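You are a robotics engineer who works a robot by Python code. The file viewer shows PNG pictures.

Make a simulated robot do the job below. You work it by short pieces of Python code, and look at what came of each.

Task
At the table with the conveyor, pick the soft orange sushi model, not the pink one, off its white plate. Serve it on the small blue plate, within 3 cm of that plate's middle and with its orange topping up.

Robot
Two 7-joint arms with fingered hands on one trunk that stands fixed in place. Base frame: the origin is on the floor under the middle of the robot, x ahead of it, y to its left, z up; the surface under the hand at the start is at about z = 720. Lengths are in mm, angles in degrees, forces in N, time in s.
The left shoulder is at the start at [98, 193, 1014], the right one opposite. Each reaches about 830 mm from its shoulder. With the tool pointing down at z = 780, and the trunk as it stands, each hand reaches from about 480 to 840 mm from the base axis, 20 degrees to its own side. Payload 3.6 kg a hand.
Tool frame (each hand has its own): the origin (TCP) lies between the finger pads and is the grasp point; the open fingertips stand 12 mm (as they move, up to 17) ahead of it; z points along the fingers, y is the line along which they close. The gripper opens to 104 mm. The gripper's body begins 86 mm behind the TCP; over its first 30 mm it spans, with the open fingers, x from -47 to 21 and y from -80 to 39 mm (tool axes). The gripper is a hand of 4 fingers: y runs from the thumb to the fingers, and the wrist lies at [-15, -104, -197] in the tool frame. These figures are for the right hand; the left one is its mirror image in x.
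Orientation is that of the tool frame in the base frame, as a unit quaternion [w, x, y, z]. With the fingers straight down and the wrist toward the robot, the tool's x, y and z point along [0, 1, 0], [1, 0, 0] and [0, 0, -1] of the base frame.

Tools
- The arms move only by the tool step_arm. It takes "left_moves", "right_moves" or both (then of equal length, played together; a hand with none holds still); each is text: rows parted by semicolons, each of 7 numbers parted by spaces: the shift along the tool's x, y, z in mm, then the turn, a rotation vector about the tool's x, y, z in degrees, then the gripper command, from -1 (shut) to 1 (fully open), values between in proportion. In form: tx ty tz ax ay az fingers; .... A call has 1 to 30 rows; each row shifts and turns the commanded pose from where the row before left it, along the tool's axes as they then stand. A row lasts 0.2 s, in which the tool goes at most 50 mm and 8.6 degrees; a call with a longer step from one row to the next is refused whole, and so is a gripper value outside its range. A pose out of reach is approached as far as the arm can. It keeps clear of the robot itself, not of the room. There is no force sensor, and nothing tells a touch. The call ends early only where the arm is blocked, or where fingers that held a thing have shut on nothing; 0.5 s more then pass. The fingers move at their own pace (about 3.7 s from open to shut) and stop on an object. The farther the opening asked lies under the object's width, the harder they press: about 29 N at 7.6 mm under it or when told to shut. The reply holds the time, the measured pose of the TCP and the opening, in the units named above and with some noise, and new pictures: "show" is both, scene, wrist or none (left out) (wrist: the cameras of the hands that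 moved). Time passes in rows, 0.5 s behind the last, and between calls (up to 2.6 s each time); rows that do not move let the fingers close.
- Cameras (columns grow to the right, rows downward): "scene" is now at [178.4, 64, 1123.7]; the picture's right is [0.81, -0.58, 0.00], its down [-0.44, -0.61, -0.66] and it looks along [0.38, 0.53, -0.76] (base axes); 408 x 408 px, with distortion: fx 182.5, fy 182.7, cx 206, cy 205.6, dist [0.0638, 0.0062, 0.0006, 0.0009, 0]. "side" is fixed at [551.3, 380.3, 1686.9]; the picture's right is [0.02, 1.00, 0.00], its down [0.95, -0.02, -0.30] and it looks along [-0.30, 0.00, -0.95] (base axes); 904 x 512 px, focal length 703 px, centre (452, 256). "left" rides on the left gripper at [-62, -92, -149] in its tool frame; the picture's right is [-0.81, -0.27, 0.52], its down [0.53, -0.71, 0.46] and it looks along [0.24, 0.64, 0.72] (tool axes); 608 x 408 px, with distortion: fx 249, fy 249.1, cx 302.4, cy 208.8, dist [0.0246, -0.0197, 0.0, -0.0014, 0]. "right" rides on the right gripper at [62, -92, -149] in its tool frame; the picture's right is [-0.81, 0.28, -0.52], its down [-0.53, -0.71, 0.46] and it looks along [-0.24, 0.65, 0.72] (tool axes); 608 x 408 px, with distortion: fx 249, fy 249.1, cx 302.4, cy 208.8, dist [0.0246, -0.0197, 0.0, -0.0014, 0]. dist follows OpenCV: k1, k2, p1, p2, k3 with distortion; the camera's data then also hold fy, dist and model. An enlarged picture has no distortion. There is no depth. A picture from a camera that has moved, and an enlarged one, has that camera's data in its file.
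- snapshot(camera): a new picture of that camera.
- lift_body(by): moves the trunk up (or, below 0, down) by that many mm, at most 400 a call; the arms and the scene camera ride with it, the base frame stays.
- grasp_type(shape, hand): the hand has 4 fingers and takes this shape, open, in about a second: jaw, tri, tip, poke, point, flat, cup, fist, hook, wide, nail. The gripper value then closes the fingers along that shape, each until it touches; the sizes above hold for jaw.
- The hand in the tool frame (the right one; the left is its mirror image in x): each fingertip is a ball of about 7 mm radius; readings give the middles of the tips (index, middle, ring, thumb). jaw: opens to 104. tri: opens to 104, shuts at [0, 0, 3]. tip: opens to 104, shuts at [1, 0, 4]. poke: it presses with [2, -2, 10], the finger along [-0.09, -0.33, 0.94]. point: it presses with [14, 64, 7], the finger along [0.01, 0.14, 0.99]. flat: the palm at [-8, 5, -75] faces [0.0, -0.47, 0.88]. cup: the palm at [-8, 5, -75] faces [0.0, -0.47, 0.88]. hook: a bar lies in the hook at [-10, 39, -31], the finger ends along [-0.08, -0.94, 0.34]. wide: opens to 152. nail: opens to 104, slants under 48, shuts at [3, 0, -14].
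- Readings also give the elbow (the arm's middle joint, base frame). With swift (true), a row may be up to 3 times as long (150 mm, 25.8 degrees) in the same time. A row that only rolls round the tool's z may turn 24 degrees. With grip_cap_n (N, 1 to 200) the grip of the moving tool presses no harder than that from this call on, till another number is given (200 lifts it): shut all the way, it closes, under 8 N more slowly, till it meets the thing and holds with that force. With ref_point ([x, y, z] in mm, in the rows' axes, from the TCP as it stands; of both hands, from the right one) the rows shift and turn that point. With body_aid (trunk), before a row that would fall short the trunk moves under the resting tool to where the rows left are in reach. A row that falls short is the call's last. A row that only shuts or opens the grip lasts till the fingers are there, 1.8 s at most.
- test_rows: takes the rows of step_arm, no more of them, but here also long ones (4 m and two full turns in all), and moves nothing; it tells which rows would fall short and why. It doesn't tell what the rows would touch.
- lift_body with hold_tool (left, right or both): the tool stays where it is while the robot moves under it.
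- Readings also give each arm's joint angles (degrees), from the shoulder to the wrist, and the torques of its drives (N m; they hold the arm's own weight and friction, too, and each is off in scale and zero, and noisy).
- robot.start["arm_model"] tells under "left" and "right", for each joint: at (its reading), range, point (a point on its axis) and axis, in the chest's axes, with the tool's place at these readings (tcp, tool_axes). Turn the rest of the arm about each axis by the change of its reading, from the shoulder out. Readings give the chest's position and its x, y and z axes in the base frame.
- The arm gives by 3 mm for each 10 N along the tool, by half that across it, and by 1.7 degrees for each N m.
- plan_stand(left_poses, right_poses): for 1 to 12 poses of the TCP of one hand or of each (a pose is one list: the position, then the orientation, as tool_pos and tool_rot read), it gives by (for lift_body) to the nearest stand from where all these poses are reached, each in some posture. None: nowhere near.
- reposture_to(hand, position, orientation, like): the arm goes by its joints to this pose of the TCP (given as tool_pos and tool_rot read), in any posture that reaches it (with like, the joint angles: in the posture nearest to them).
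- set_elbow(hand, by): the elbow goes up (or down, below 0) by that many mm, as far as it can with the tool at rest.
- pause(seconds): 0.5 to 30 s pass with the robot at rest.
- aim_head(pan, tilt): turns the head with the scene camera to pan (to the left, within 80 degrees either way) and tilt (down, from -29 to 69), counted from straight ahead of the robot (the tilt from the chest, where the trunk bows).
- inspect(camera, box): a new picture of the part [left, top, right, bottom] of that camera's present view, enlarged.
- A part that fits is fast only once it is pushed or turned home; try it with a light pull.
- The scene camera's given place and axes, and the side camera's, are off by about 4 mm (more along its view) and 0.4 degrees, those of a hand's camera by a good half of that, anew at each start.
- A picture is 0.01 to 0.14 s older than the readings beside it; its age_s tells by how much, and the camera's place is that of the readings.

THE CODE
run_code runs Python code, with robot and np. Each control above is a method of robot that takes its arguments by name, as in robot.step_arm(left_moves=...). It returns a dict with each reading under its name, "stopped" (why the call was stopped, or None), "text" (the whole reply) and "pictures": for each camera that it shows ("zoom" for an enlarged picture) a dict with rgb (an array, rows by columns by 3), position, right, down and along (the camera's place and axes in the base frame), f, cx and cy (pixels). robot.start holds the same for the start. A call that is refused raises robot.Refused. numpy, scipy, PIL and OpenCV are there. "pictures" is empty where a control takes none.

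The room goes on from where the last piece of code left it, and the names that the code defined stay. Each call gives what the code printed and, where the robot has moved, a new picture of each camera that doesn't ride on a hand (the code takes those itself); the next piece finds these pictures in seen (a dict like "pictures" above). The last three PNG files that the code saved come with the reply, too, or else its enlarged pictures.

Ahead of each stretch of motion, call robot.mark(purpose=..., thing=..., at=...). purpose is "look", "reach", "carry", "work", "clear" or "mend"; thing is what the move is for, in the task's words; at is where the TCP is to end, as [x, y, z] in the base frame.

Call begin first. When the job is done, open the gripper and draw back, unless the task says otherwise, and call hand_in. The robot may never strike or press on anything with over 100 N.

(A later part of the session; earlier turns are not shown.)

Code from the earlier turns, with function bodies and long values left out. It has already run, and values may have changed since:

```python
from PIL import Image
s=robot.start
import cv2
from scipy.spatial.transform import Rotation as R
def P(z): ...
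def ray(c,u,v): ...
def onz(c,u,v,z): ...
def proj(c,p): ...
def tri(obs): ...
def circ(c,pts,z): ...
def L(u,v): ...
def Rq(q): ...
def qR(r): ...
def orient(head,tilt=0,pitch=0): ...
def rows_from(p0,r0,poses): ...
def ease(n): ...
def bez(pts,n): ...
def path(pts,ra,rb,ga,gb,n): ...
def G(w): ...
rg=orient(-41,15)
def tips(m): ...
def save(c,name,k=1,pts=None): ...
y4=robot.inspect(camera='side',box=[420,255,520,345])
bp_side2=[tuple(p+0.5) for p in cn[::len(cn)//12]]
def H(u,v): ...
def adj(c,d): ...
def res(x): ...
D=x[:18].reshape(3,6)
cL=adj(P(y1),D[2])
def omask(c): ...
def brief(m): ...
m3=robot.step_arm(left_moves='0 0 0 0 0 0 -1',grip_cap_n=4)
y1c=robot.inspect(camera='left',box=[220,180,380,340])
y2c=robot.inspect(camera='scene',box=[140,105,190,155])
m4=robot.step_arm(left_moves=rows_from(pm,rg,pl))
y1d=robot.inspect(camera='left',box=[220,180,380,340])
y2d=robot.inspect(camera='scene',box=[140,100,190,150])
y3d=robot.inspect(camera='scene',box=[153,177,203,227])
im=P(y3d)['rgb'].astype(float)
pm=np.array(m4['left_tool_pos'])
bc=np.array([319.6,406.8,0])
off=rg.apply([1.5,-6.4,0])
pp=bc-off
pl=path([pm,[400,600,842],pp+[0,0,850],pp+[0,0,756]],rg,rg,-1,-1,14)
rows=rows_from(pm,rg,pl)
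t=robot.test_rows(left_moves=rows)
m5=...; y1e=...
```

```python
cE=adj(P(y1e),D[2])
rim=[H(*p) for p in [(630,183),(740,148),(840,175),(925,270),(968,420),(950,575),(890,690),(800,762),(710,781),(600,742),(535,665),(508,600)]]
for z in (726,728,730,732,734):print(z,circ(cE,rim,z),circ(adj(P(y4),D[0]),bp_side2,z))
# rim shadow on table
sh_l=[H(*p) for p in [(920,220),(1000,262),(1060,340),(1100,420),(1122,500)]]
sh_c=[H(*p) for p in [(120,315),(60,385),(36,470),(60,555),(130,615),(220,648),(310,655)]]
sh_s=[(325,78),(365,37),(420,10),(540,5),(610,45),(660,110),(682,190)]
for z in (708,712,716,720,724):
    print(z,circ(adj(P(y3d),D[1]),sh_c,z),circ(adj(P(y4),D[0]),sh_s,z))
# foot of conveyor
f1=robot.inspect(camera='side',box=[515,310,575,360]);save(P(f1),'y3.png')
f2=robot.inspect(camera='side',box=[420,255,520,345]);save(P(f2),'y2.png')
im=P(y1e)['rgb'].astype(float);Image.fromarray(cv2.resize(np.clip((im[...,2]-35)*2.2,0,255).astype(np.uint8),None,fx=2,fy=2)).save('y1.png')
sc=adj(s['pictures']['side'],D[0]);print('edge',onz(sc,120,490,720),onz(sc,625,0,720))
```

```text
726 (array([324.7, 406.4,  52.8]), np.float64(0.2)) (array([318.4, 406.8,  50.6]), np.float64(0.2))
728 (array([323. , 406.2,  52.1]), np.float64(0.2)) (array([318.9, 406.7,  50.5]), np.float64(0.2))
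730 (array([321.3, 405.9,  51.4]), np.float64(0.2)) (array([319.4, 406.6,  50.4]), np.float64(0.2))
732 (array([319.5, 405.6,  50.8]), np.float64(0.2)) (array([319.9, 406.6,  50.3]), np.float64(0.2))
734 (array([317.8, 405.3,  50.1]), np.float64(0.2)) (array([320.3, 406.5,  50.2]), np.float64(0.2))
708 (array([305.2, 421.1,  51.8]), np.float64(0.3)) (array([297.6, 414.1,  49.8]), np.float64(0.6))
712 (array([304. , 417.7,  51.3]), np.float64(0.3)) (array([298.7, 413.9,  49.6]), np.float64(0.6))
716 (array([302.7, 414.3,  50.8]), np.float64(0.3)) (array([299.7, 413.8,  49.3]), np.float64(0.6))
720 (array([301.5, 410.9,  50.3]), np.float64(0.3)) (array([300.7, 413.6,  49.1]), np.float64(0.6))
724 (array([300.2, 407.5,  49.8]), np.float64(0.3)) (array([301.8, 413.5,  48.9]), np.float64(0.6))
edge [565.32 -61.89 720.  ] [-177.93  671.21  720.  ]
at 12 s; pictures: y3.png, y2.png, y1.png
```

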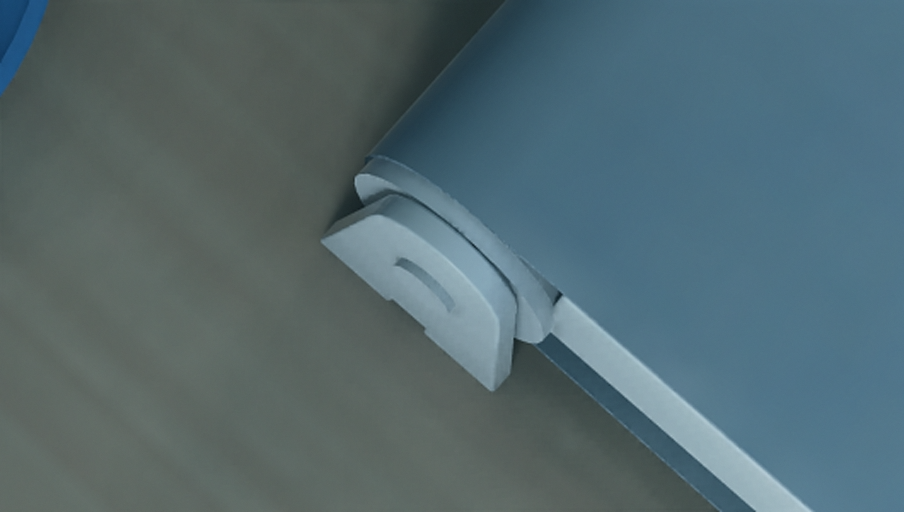

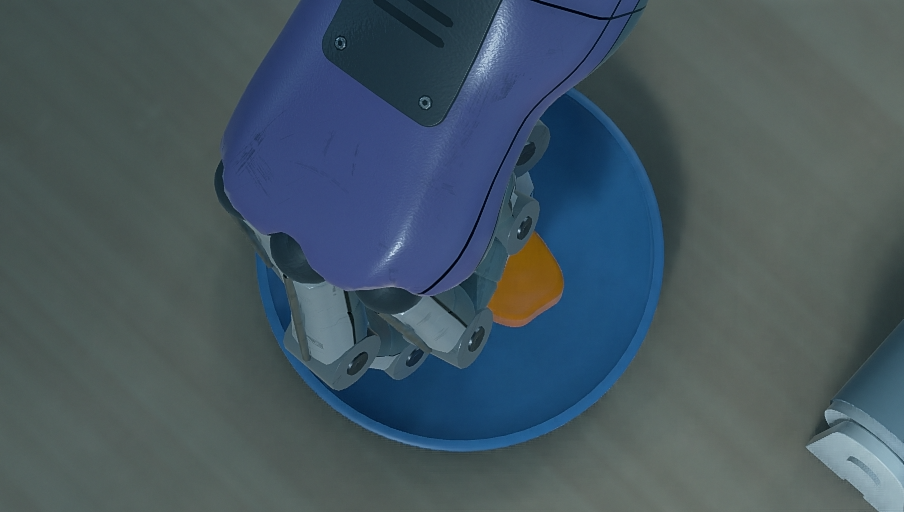

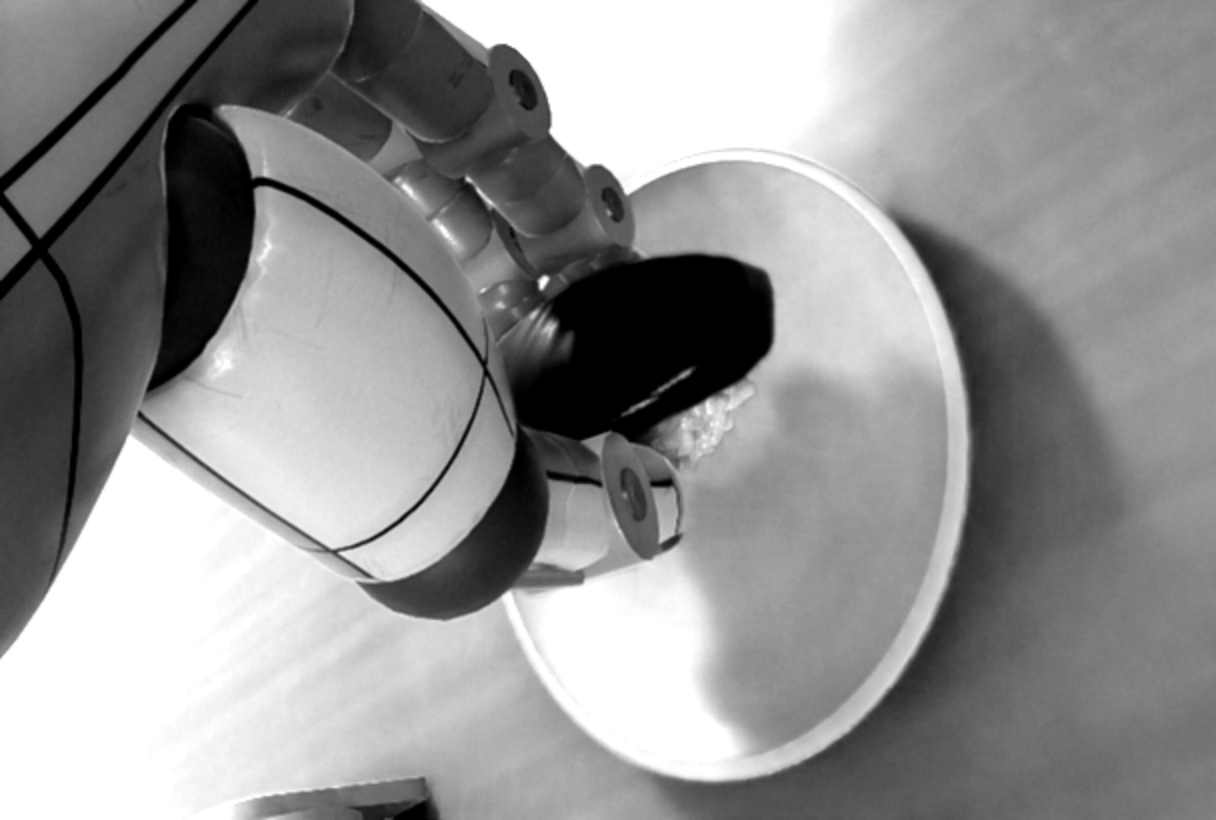

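```python
print('foot',tri([(adj(P(f1),D[0]),321,241),(adj(P(y3d),D[1]),*H(418,52))]))
print('shadow white',onz(cL,*H(852,320),768.5),'corner',[410.4,644,773.3])
for z in (722,724,726,728):print(z,onz(cE,*H(790,372),z))
pm=np.array(m5['left_tool_pos']);rm=Rq(m5['left_tool_rot'])
tg=np.array([324.0,401.0,740.5])
robot.mark(purpose='carry',thing='orange sushi model',at=tg.tolist())
pl=path([pm,[tg[0],tg[1],750],tg],rg,rg,-1,-1,4)
m6=robot.step_arm(left_moves=rows_from(pm,rg,pl));brief(m6);print(tips(m6),m6['left_elbow'])
y1f=robot.inspect(camera='left',box=[220,180,400,360])
im=P(y1f)['rgb'].astype(float);Image.fromarray(cv2.resize(np.clip((im/255)**0.8*340,0,255).astype(np.uint8),None,fx=2,fy=2)).save('y1.png')
y2f=robot.inspect(camera='scene',box=[155,175,205,225]);save(P(y2f),'y2.png',2)
f2=robot.inspect(camera='side',box=[420,255,520,345]);save(P(f2),'y3.png')
```

```text
foot (array([368.49, 490.68, 719.55]), [0.0, 0.0])
shadow white [403.82 647.05 768.5 ] corner [410.4, 644, 773.3]
722 [310.43 390.17 722.  ]
724 [308.94 390.09 724.  ]
726 [307.44 390.   726.  ]
728 [305.95 389.92 728.  ]
stopped None
clock 13.3
left_tool_pos [323.2, 401.5, 741.7]
left_tool_rot [-0.053, 0.903, 0.411, 0.118]
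left_grip_width 10.0
left_fingertips [[-9.9, 8.4, 4.2], [9.4, 10.0, 4.8], [24.3, -4.7, -62.2], [0.6, -21.9, 3.3]]
left_joint angles [5.9, 31.5, 55.5, 133.8, 75.1, -89.1, -50.1]
left_joint torques [-1.27, 6.44, 3.26, 1.88, -0.04, 0.0, 0.09]
[[323.96 389.57 735.11]
 [337.52 402.71 739.48]
 [324.55 410.33 808.05]
 [307.63 416.96 738.64]] [-16.9, 377.2, 791.2]
at 13 s; pictures: scene, side, y1.png, y2.png, y3.png
```

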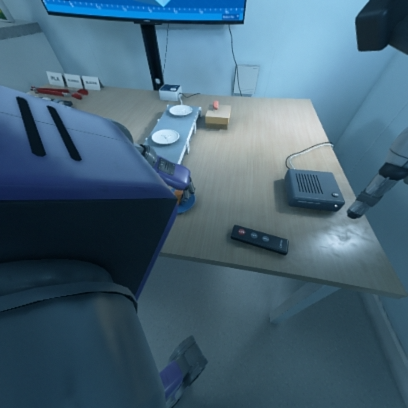

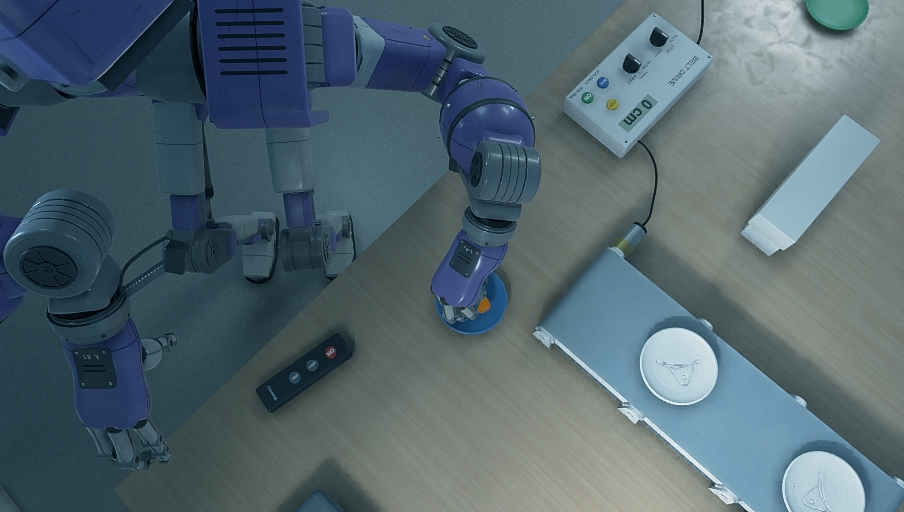

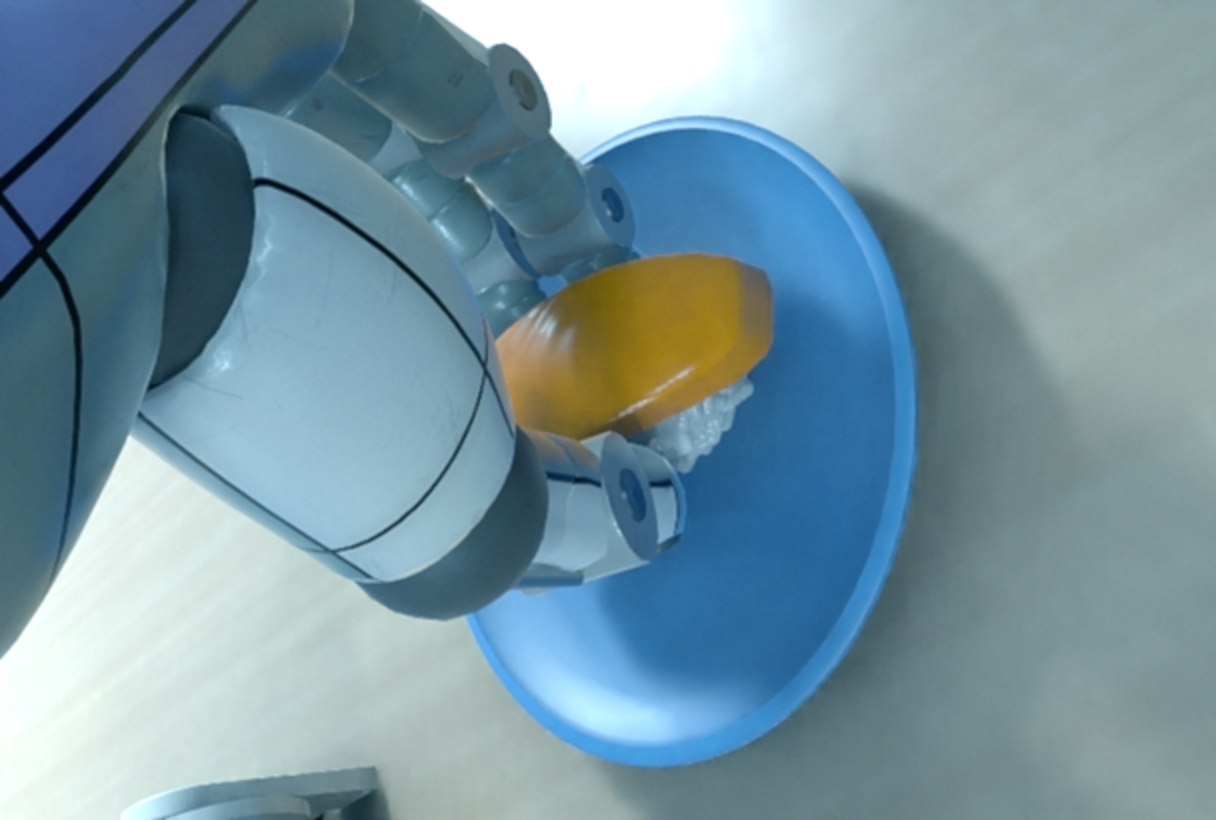

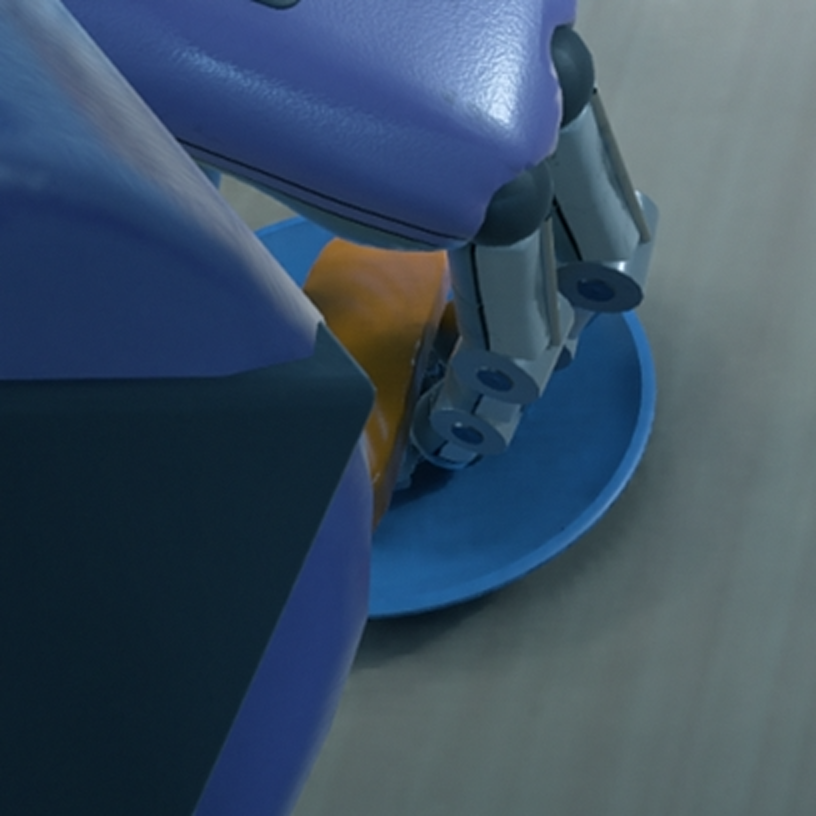

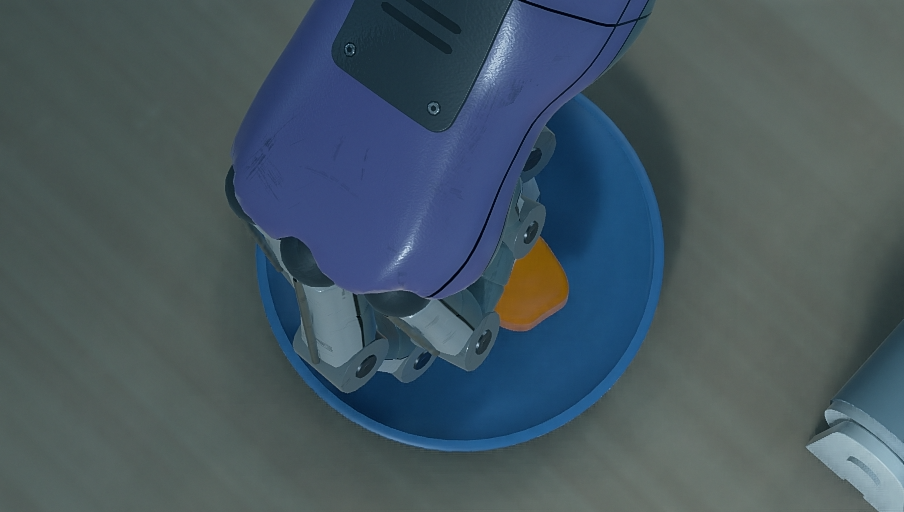

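```python
am=s['arm_model']['left']
def jac(m):
    pts=np.array(am['point'],float);ax=np.array(am['axis'],float);tcp=np.array(am['tcp'],float)
    dq=np.radians(np.array(m['left_joint angles'])-am['at'])
    for i in range(7):
        r=R.from_rotvec(ax[i]*dq[i]);o=pts[i].copy()
        if i<6: pts[i+1:]=r.apply(pts[i+1:]-o)+o;ax[i+1:]=r.apply(ax[i+1:])
        tcp=r.apply(tcp-o)+o
    C=np.array(m['chest axes']).T
    return C@np.cross(ax,(tcp-pts)/1000).T, C@tcp+m['chest position']
J,tc=jac(m6);dt=np.array(m6['left_joint torques'])-m5['left_joint torques']
print(tc,J[2],dt,'force on hand',-np.linalg.lstsq(J.T,dt,rcond=None)[0])
cF=adj(P(y1f),D[2]);cor=np.array([304.7,379.7,731.1])
print(proj(cF,cor)*2,[(z,proj(cF,cor+(731.1-z)*np.array([-1.5,.55,-1]))*2) for z in (722,724,726)])
im=P(y1f)['rgb'].astype(float);Image.fromarray(cv2.resize(np.clip((im[...,2]-70)*3.5,0,255).astype(np.uint8),None,fx=2,fy=2)).save('y1.png')
```

```text
[322.63 400.62 740.08] [ 0.23  0.18  0.21  0.18  0.05  0.1  -0.  ] [-1.15 -0.61 -1.01 -1.05 -0.39 -0.49  0.09] force on hand [-0.23 -0.58  5.14]
[[750.44 276.06]] [(722, array([[845.38, 340.26]])), (724, array([[824.02, 325.82]])), (726, array([[802.94, 311.56]]))]
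at 13 s; pictures: y1.png
```

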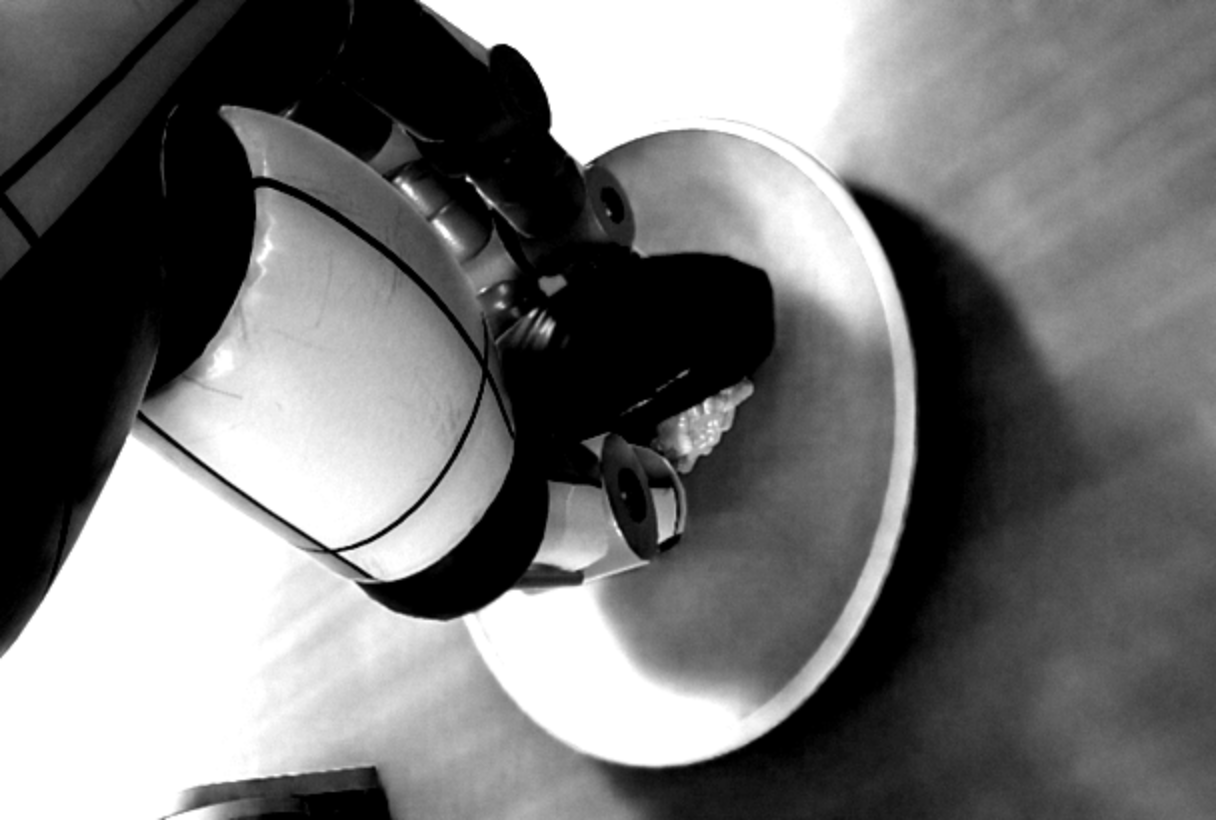

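```python
pm=np.array(m6['left_tool_pos']);ty=rg.apply([0,1,0])
robot.mark(purpose='clear',thing='orange sushi model',at=[345,440,890])
pl=[(pm,rg,G(28)),(pm-1*ty+[0,0,2],rg,G(34)),(pm-2.5*ty+[0,0,4],rg,G(40)),(pm-4*ty+[0,0,6],rg,G(48))]
m7=robot.step_arm(left_moves=rows_from(pm,rg,pl));brief(m7);print(tips(m7))
y1g=robot.inspect(camera='left',box=[220,180,400,360])
im=P(y1g)['rgb'].astype(float);Image.fromarray(cv2.resize(np.clip((im/255)**0.8*340,0,255).astype(np.uint8),None,fx=2,fy=2)).save('y1.png')
f2=robot.inspect(camera='side',box=[420,255,520,345]);save(P(f2),'y3.png')
```

```text
stopped None
clock 15.1
left_tool_pos [319.1, 404.5, 745.2]
left_tool_rot [-0.054, 0.903, 0.41, 0.117]
left_grip_width 46.3
left_fingertips [[-9.1, 30.5, 3.9], [8.7, 31.3, 3.9], [24.3, -7.4, -55.7], [0.2, -31.8, 3.2]]
left_joint angles [5.5, 31.7, 56.9, 133.7, 76.1, -89.7, -50.4]
left_joint torques [-0.49, 7.71, 4.11, 2.09, 0.26, 0.58, 0.0]
[[336.93 378.56 739.06]
 [348.86 390.99 743.6 ]
 [319.69 416.28 805.27]
 [295.82 426.19 742.21]]
at 15 s; pictures: scene, side, y1.png, y3.png
```

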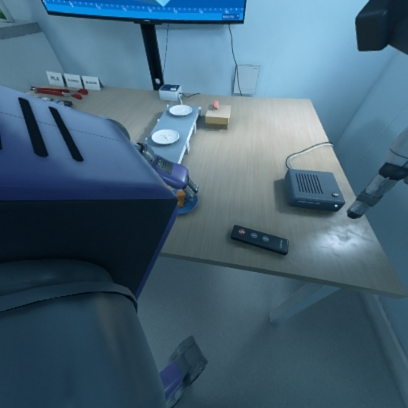

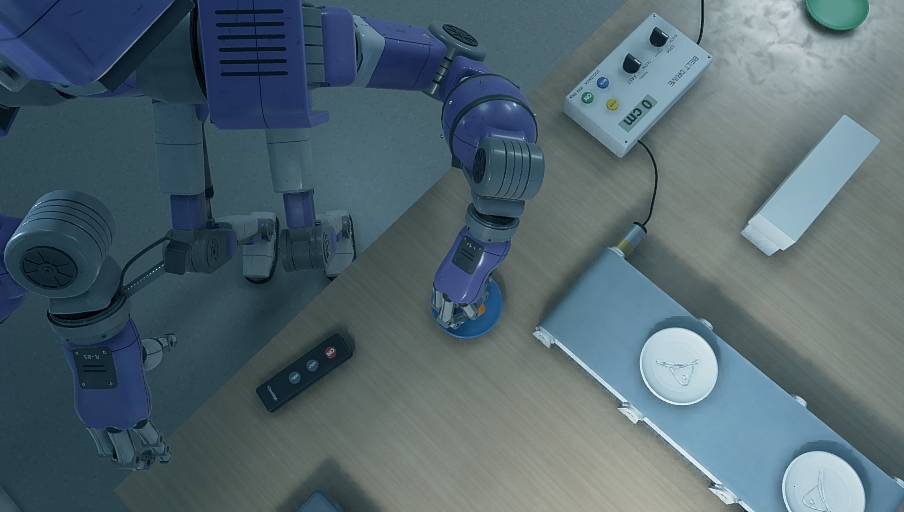

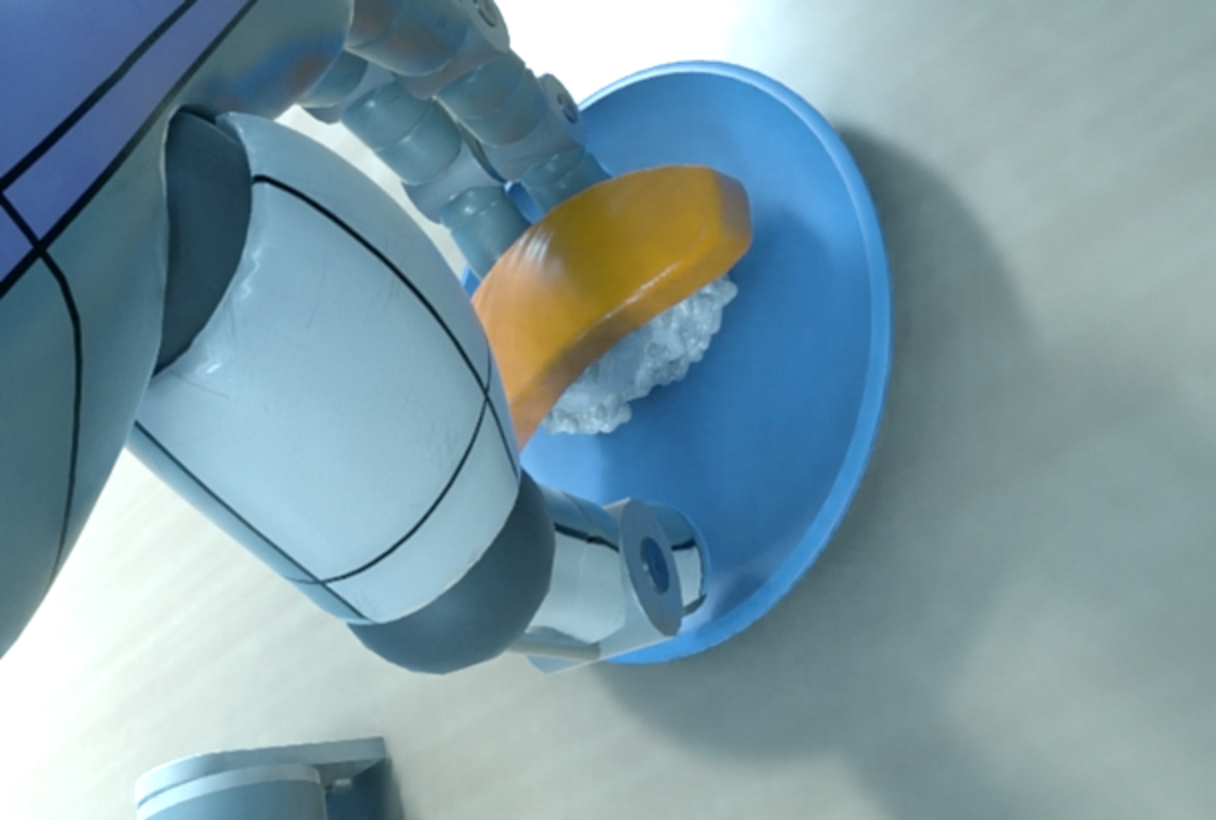

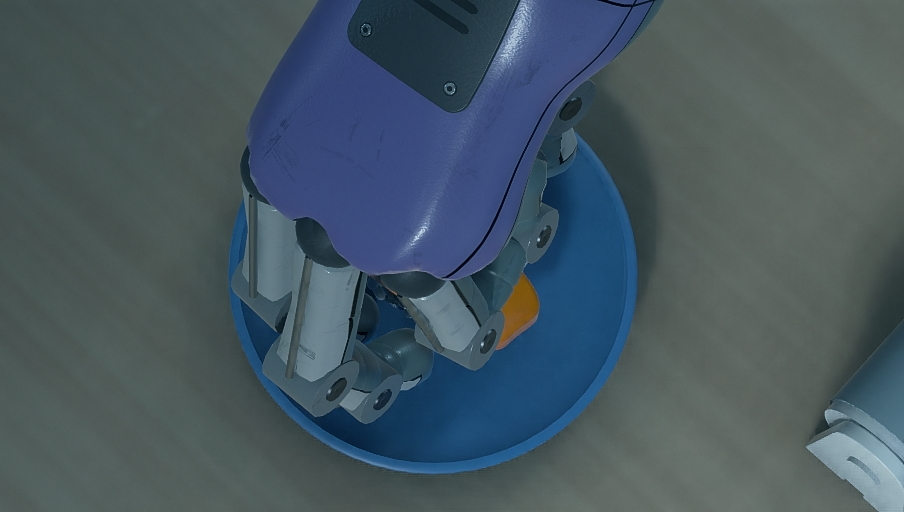

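```python
pm=np.array(m7['left_tool_pos'])
end=np.array([370,480,900.])
robot.mark(purpose='clear',thing='orange sushi model',at=end.tolist())
ps=bez([pm,pm+14*ty+[0,0,30],pm+10*ty+[0,0,120],end],10)
ws=[50,54,60,66,72,78,85,92,98,104]
pl=[(p,rg,G(w)) for p,w in zip(ps,ws)]
print([((p-pm)@ty).round(1) for p in ps],[p[2].round() for p in ps])
rows=rows_from(pm,rg,pl)
t=robot.test_rows(left_moves=rows);print(t['text'])
if 'every row' in t['text']:
    m8=robot.step_arm(left_moves=rows);brief(m8)
    f2=robot.inspect(camera='side',box=[415,258,515,348]);save(P(f2),'y3.png')
    f3=robot.inspect(camera='scene',box=[155,172,210,227]);save(P(f3),'y2.png',2)
    f4=robot.snapshot(camera='left');save(f4['pictures']['left'],'y1.png',2)
```

```text
[np.float64(1.8), np.float64(5.2), np.float64(7.7), np.float64(8.1), np.float64(6.0), np.float64(2.0), np.float64(-2.9), np.float64(-7.2), np.float64(-10.1), np.float64(-11.1)] [np.float64(750.0), np.float64(763.0), np.float64(784.0), np.float64(811.0), np.float64(839.0), np.float64(863.0), np.float64(881.0), np.float64(893.0), np.float64(898.0), np.float64(900.0)]
every row is in reach
left fingertips at the last pose, as now bent (base frame): [[389.0, 454.0, 894.0], [400.0, 468.0, 899.0], [372.0, 493.0, 960.0], [347.0, 502.0, 897.0]]
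stopped None
clock 17.3
left_tool_pos [369.6, 479.2, 902.1]
left_tool_rot [-0.053, 0.903, 0.41, 0.116]
left_grip_width 97.8
left_fingertips [[-9.9, 58.8, 3.8], [8.7, 57.9, 3.3], [24.3, -7.4, -55.7], [0.5, -57.8, 2.7]]
left_joint angles [15.5, 61.9, 65.2, 113.2, 92.5, -98.7, -41.8]
left_joint torques [3.44, 10.8, 4.94, 1.0, 0.15, 0.51, 0.06]
at 18 s; pictures: scene, side, y3.png, y2.png, y1.png
```

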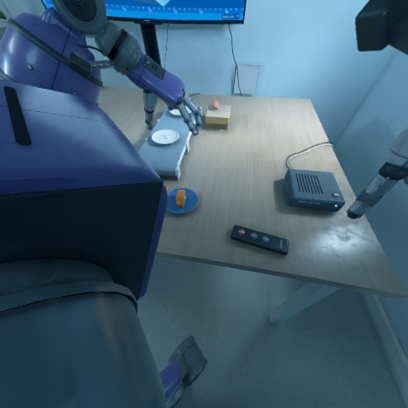

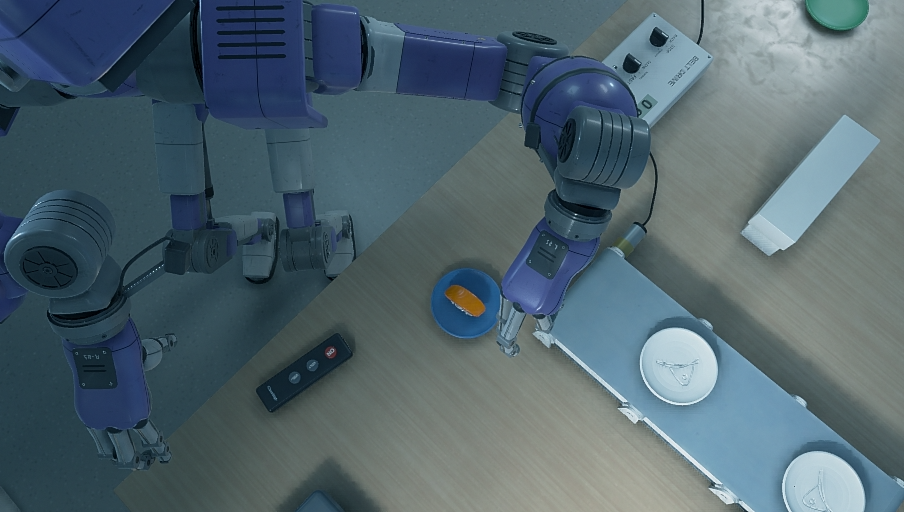

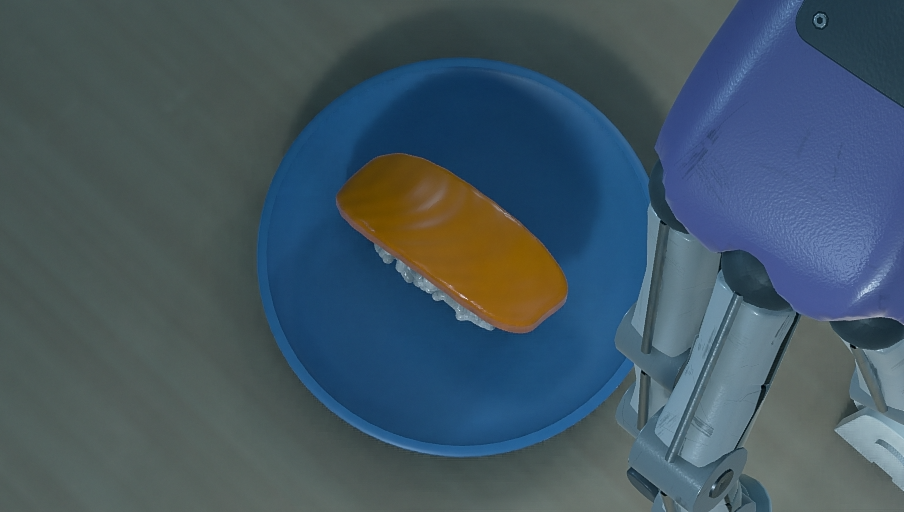

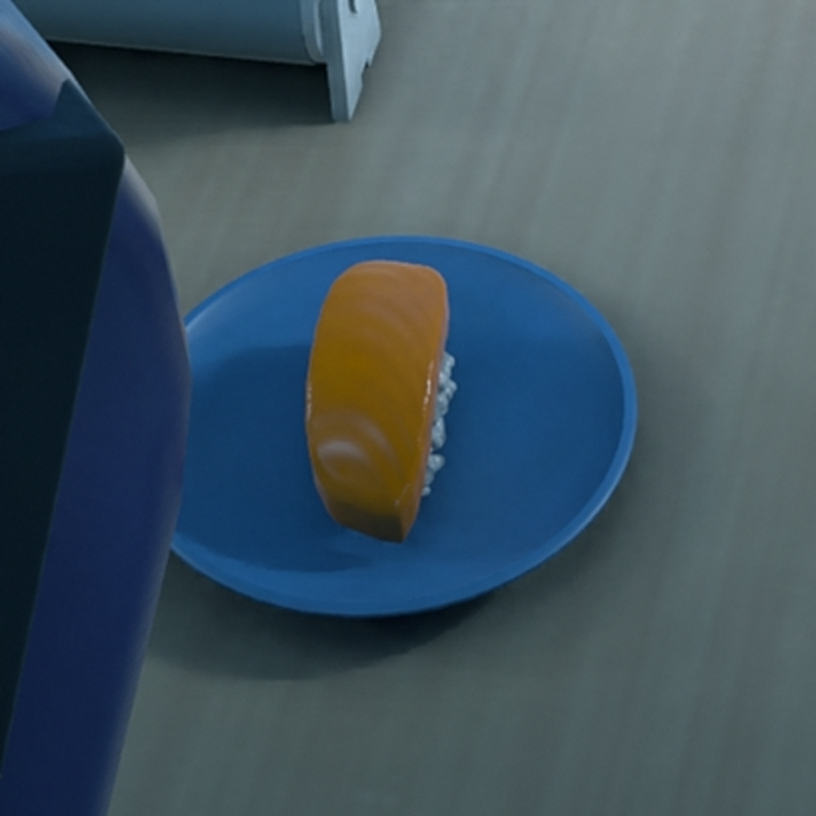

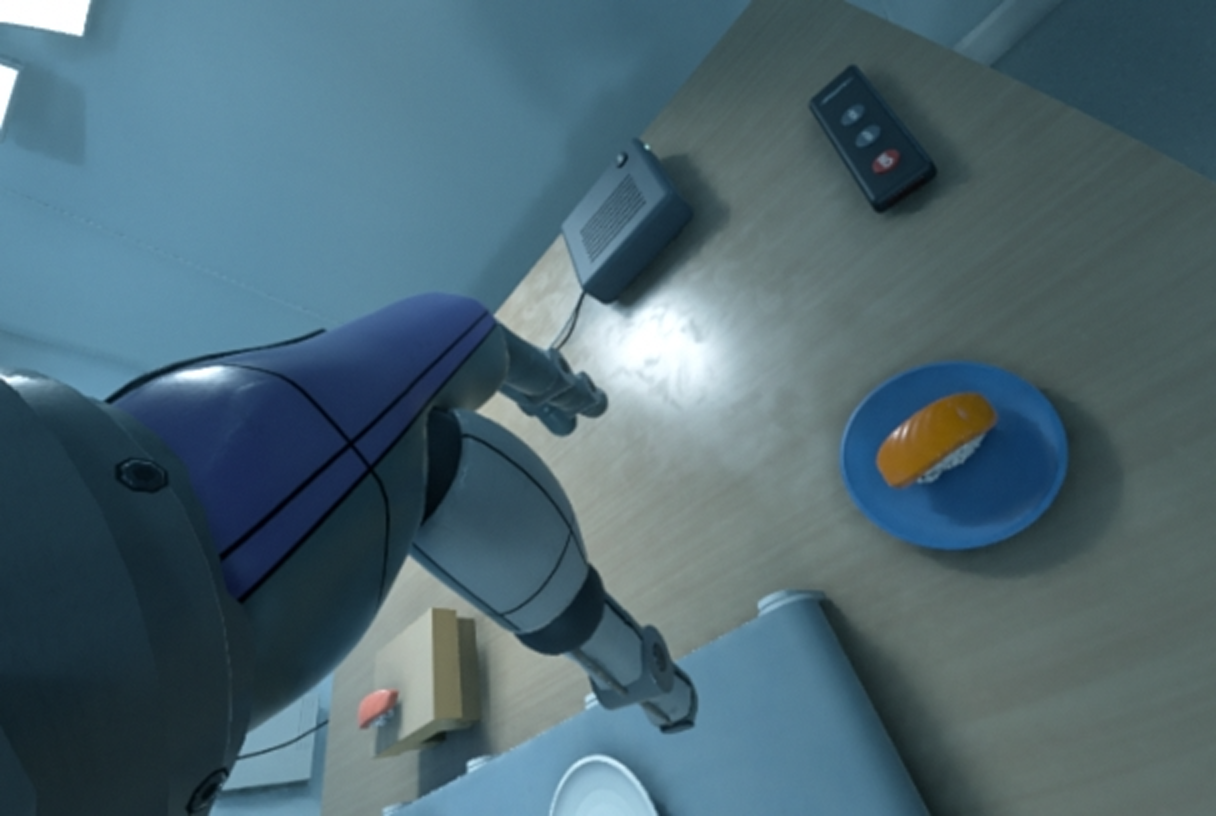

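```python
c=adj(P(f2),D[0]);v,u=np.nonzero(omask(c))
su=onz(c,u.mean(),v.mean(),748)
pc,_=circ(c,[(257,255),(290,145),(370,78),(462,58),(580,95),(635,155),(590,410),(460,457),(330,407),(275,338)],731.5)
print(su,pc,np.linalg.norm(su[:2]-pc[:2]),np.linalg.norm(pc[:2]-bc[:2]))
```

```text
[325.41 398.03 748.  ] [324.9 399.7  50.2] 1.7455794001104066 8.860022573334666
at 18 s; pictures: none, as the robot has not moved
```

Request:
hand_in()

```text
Handed in.
```

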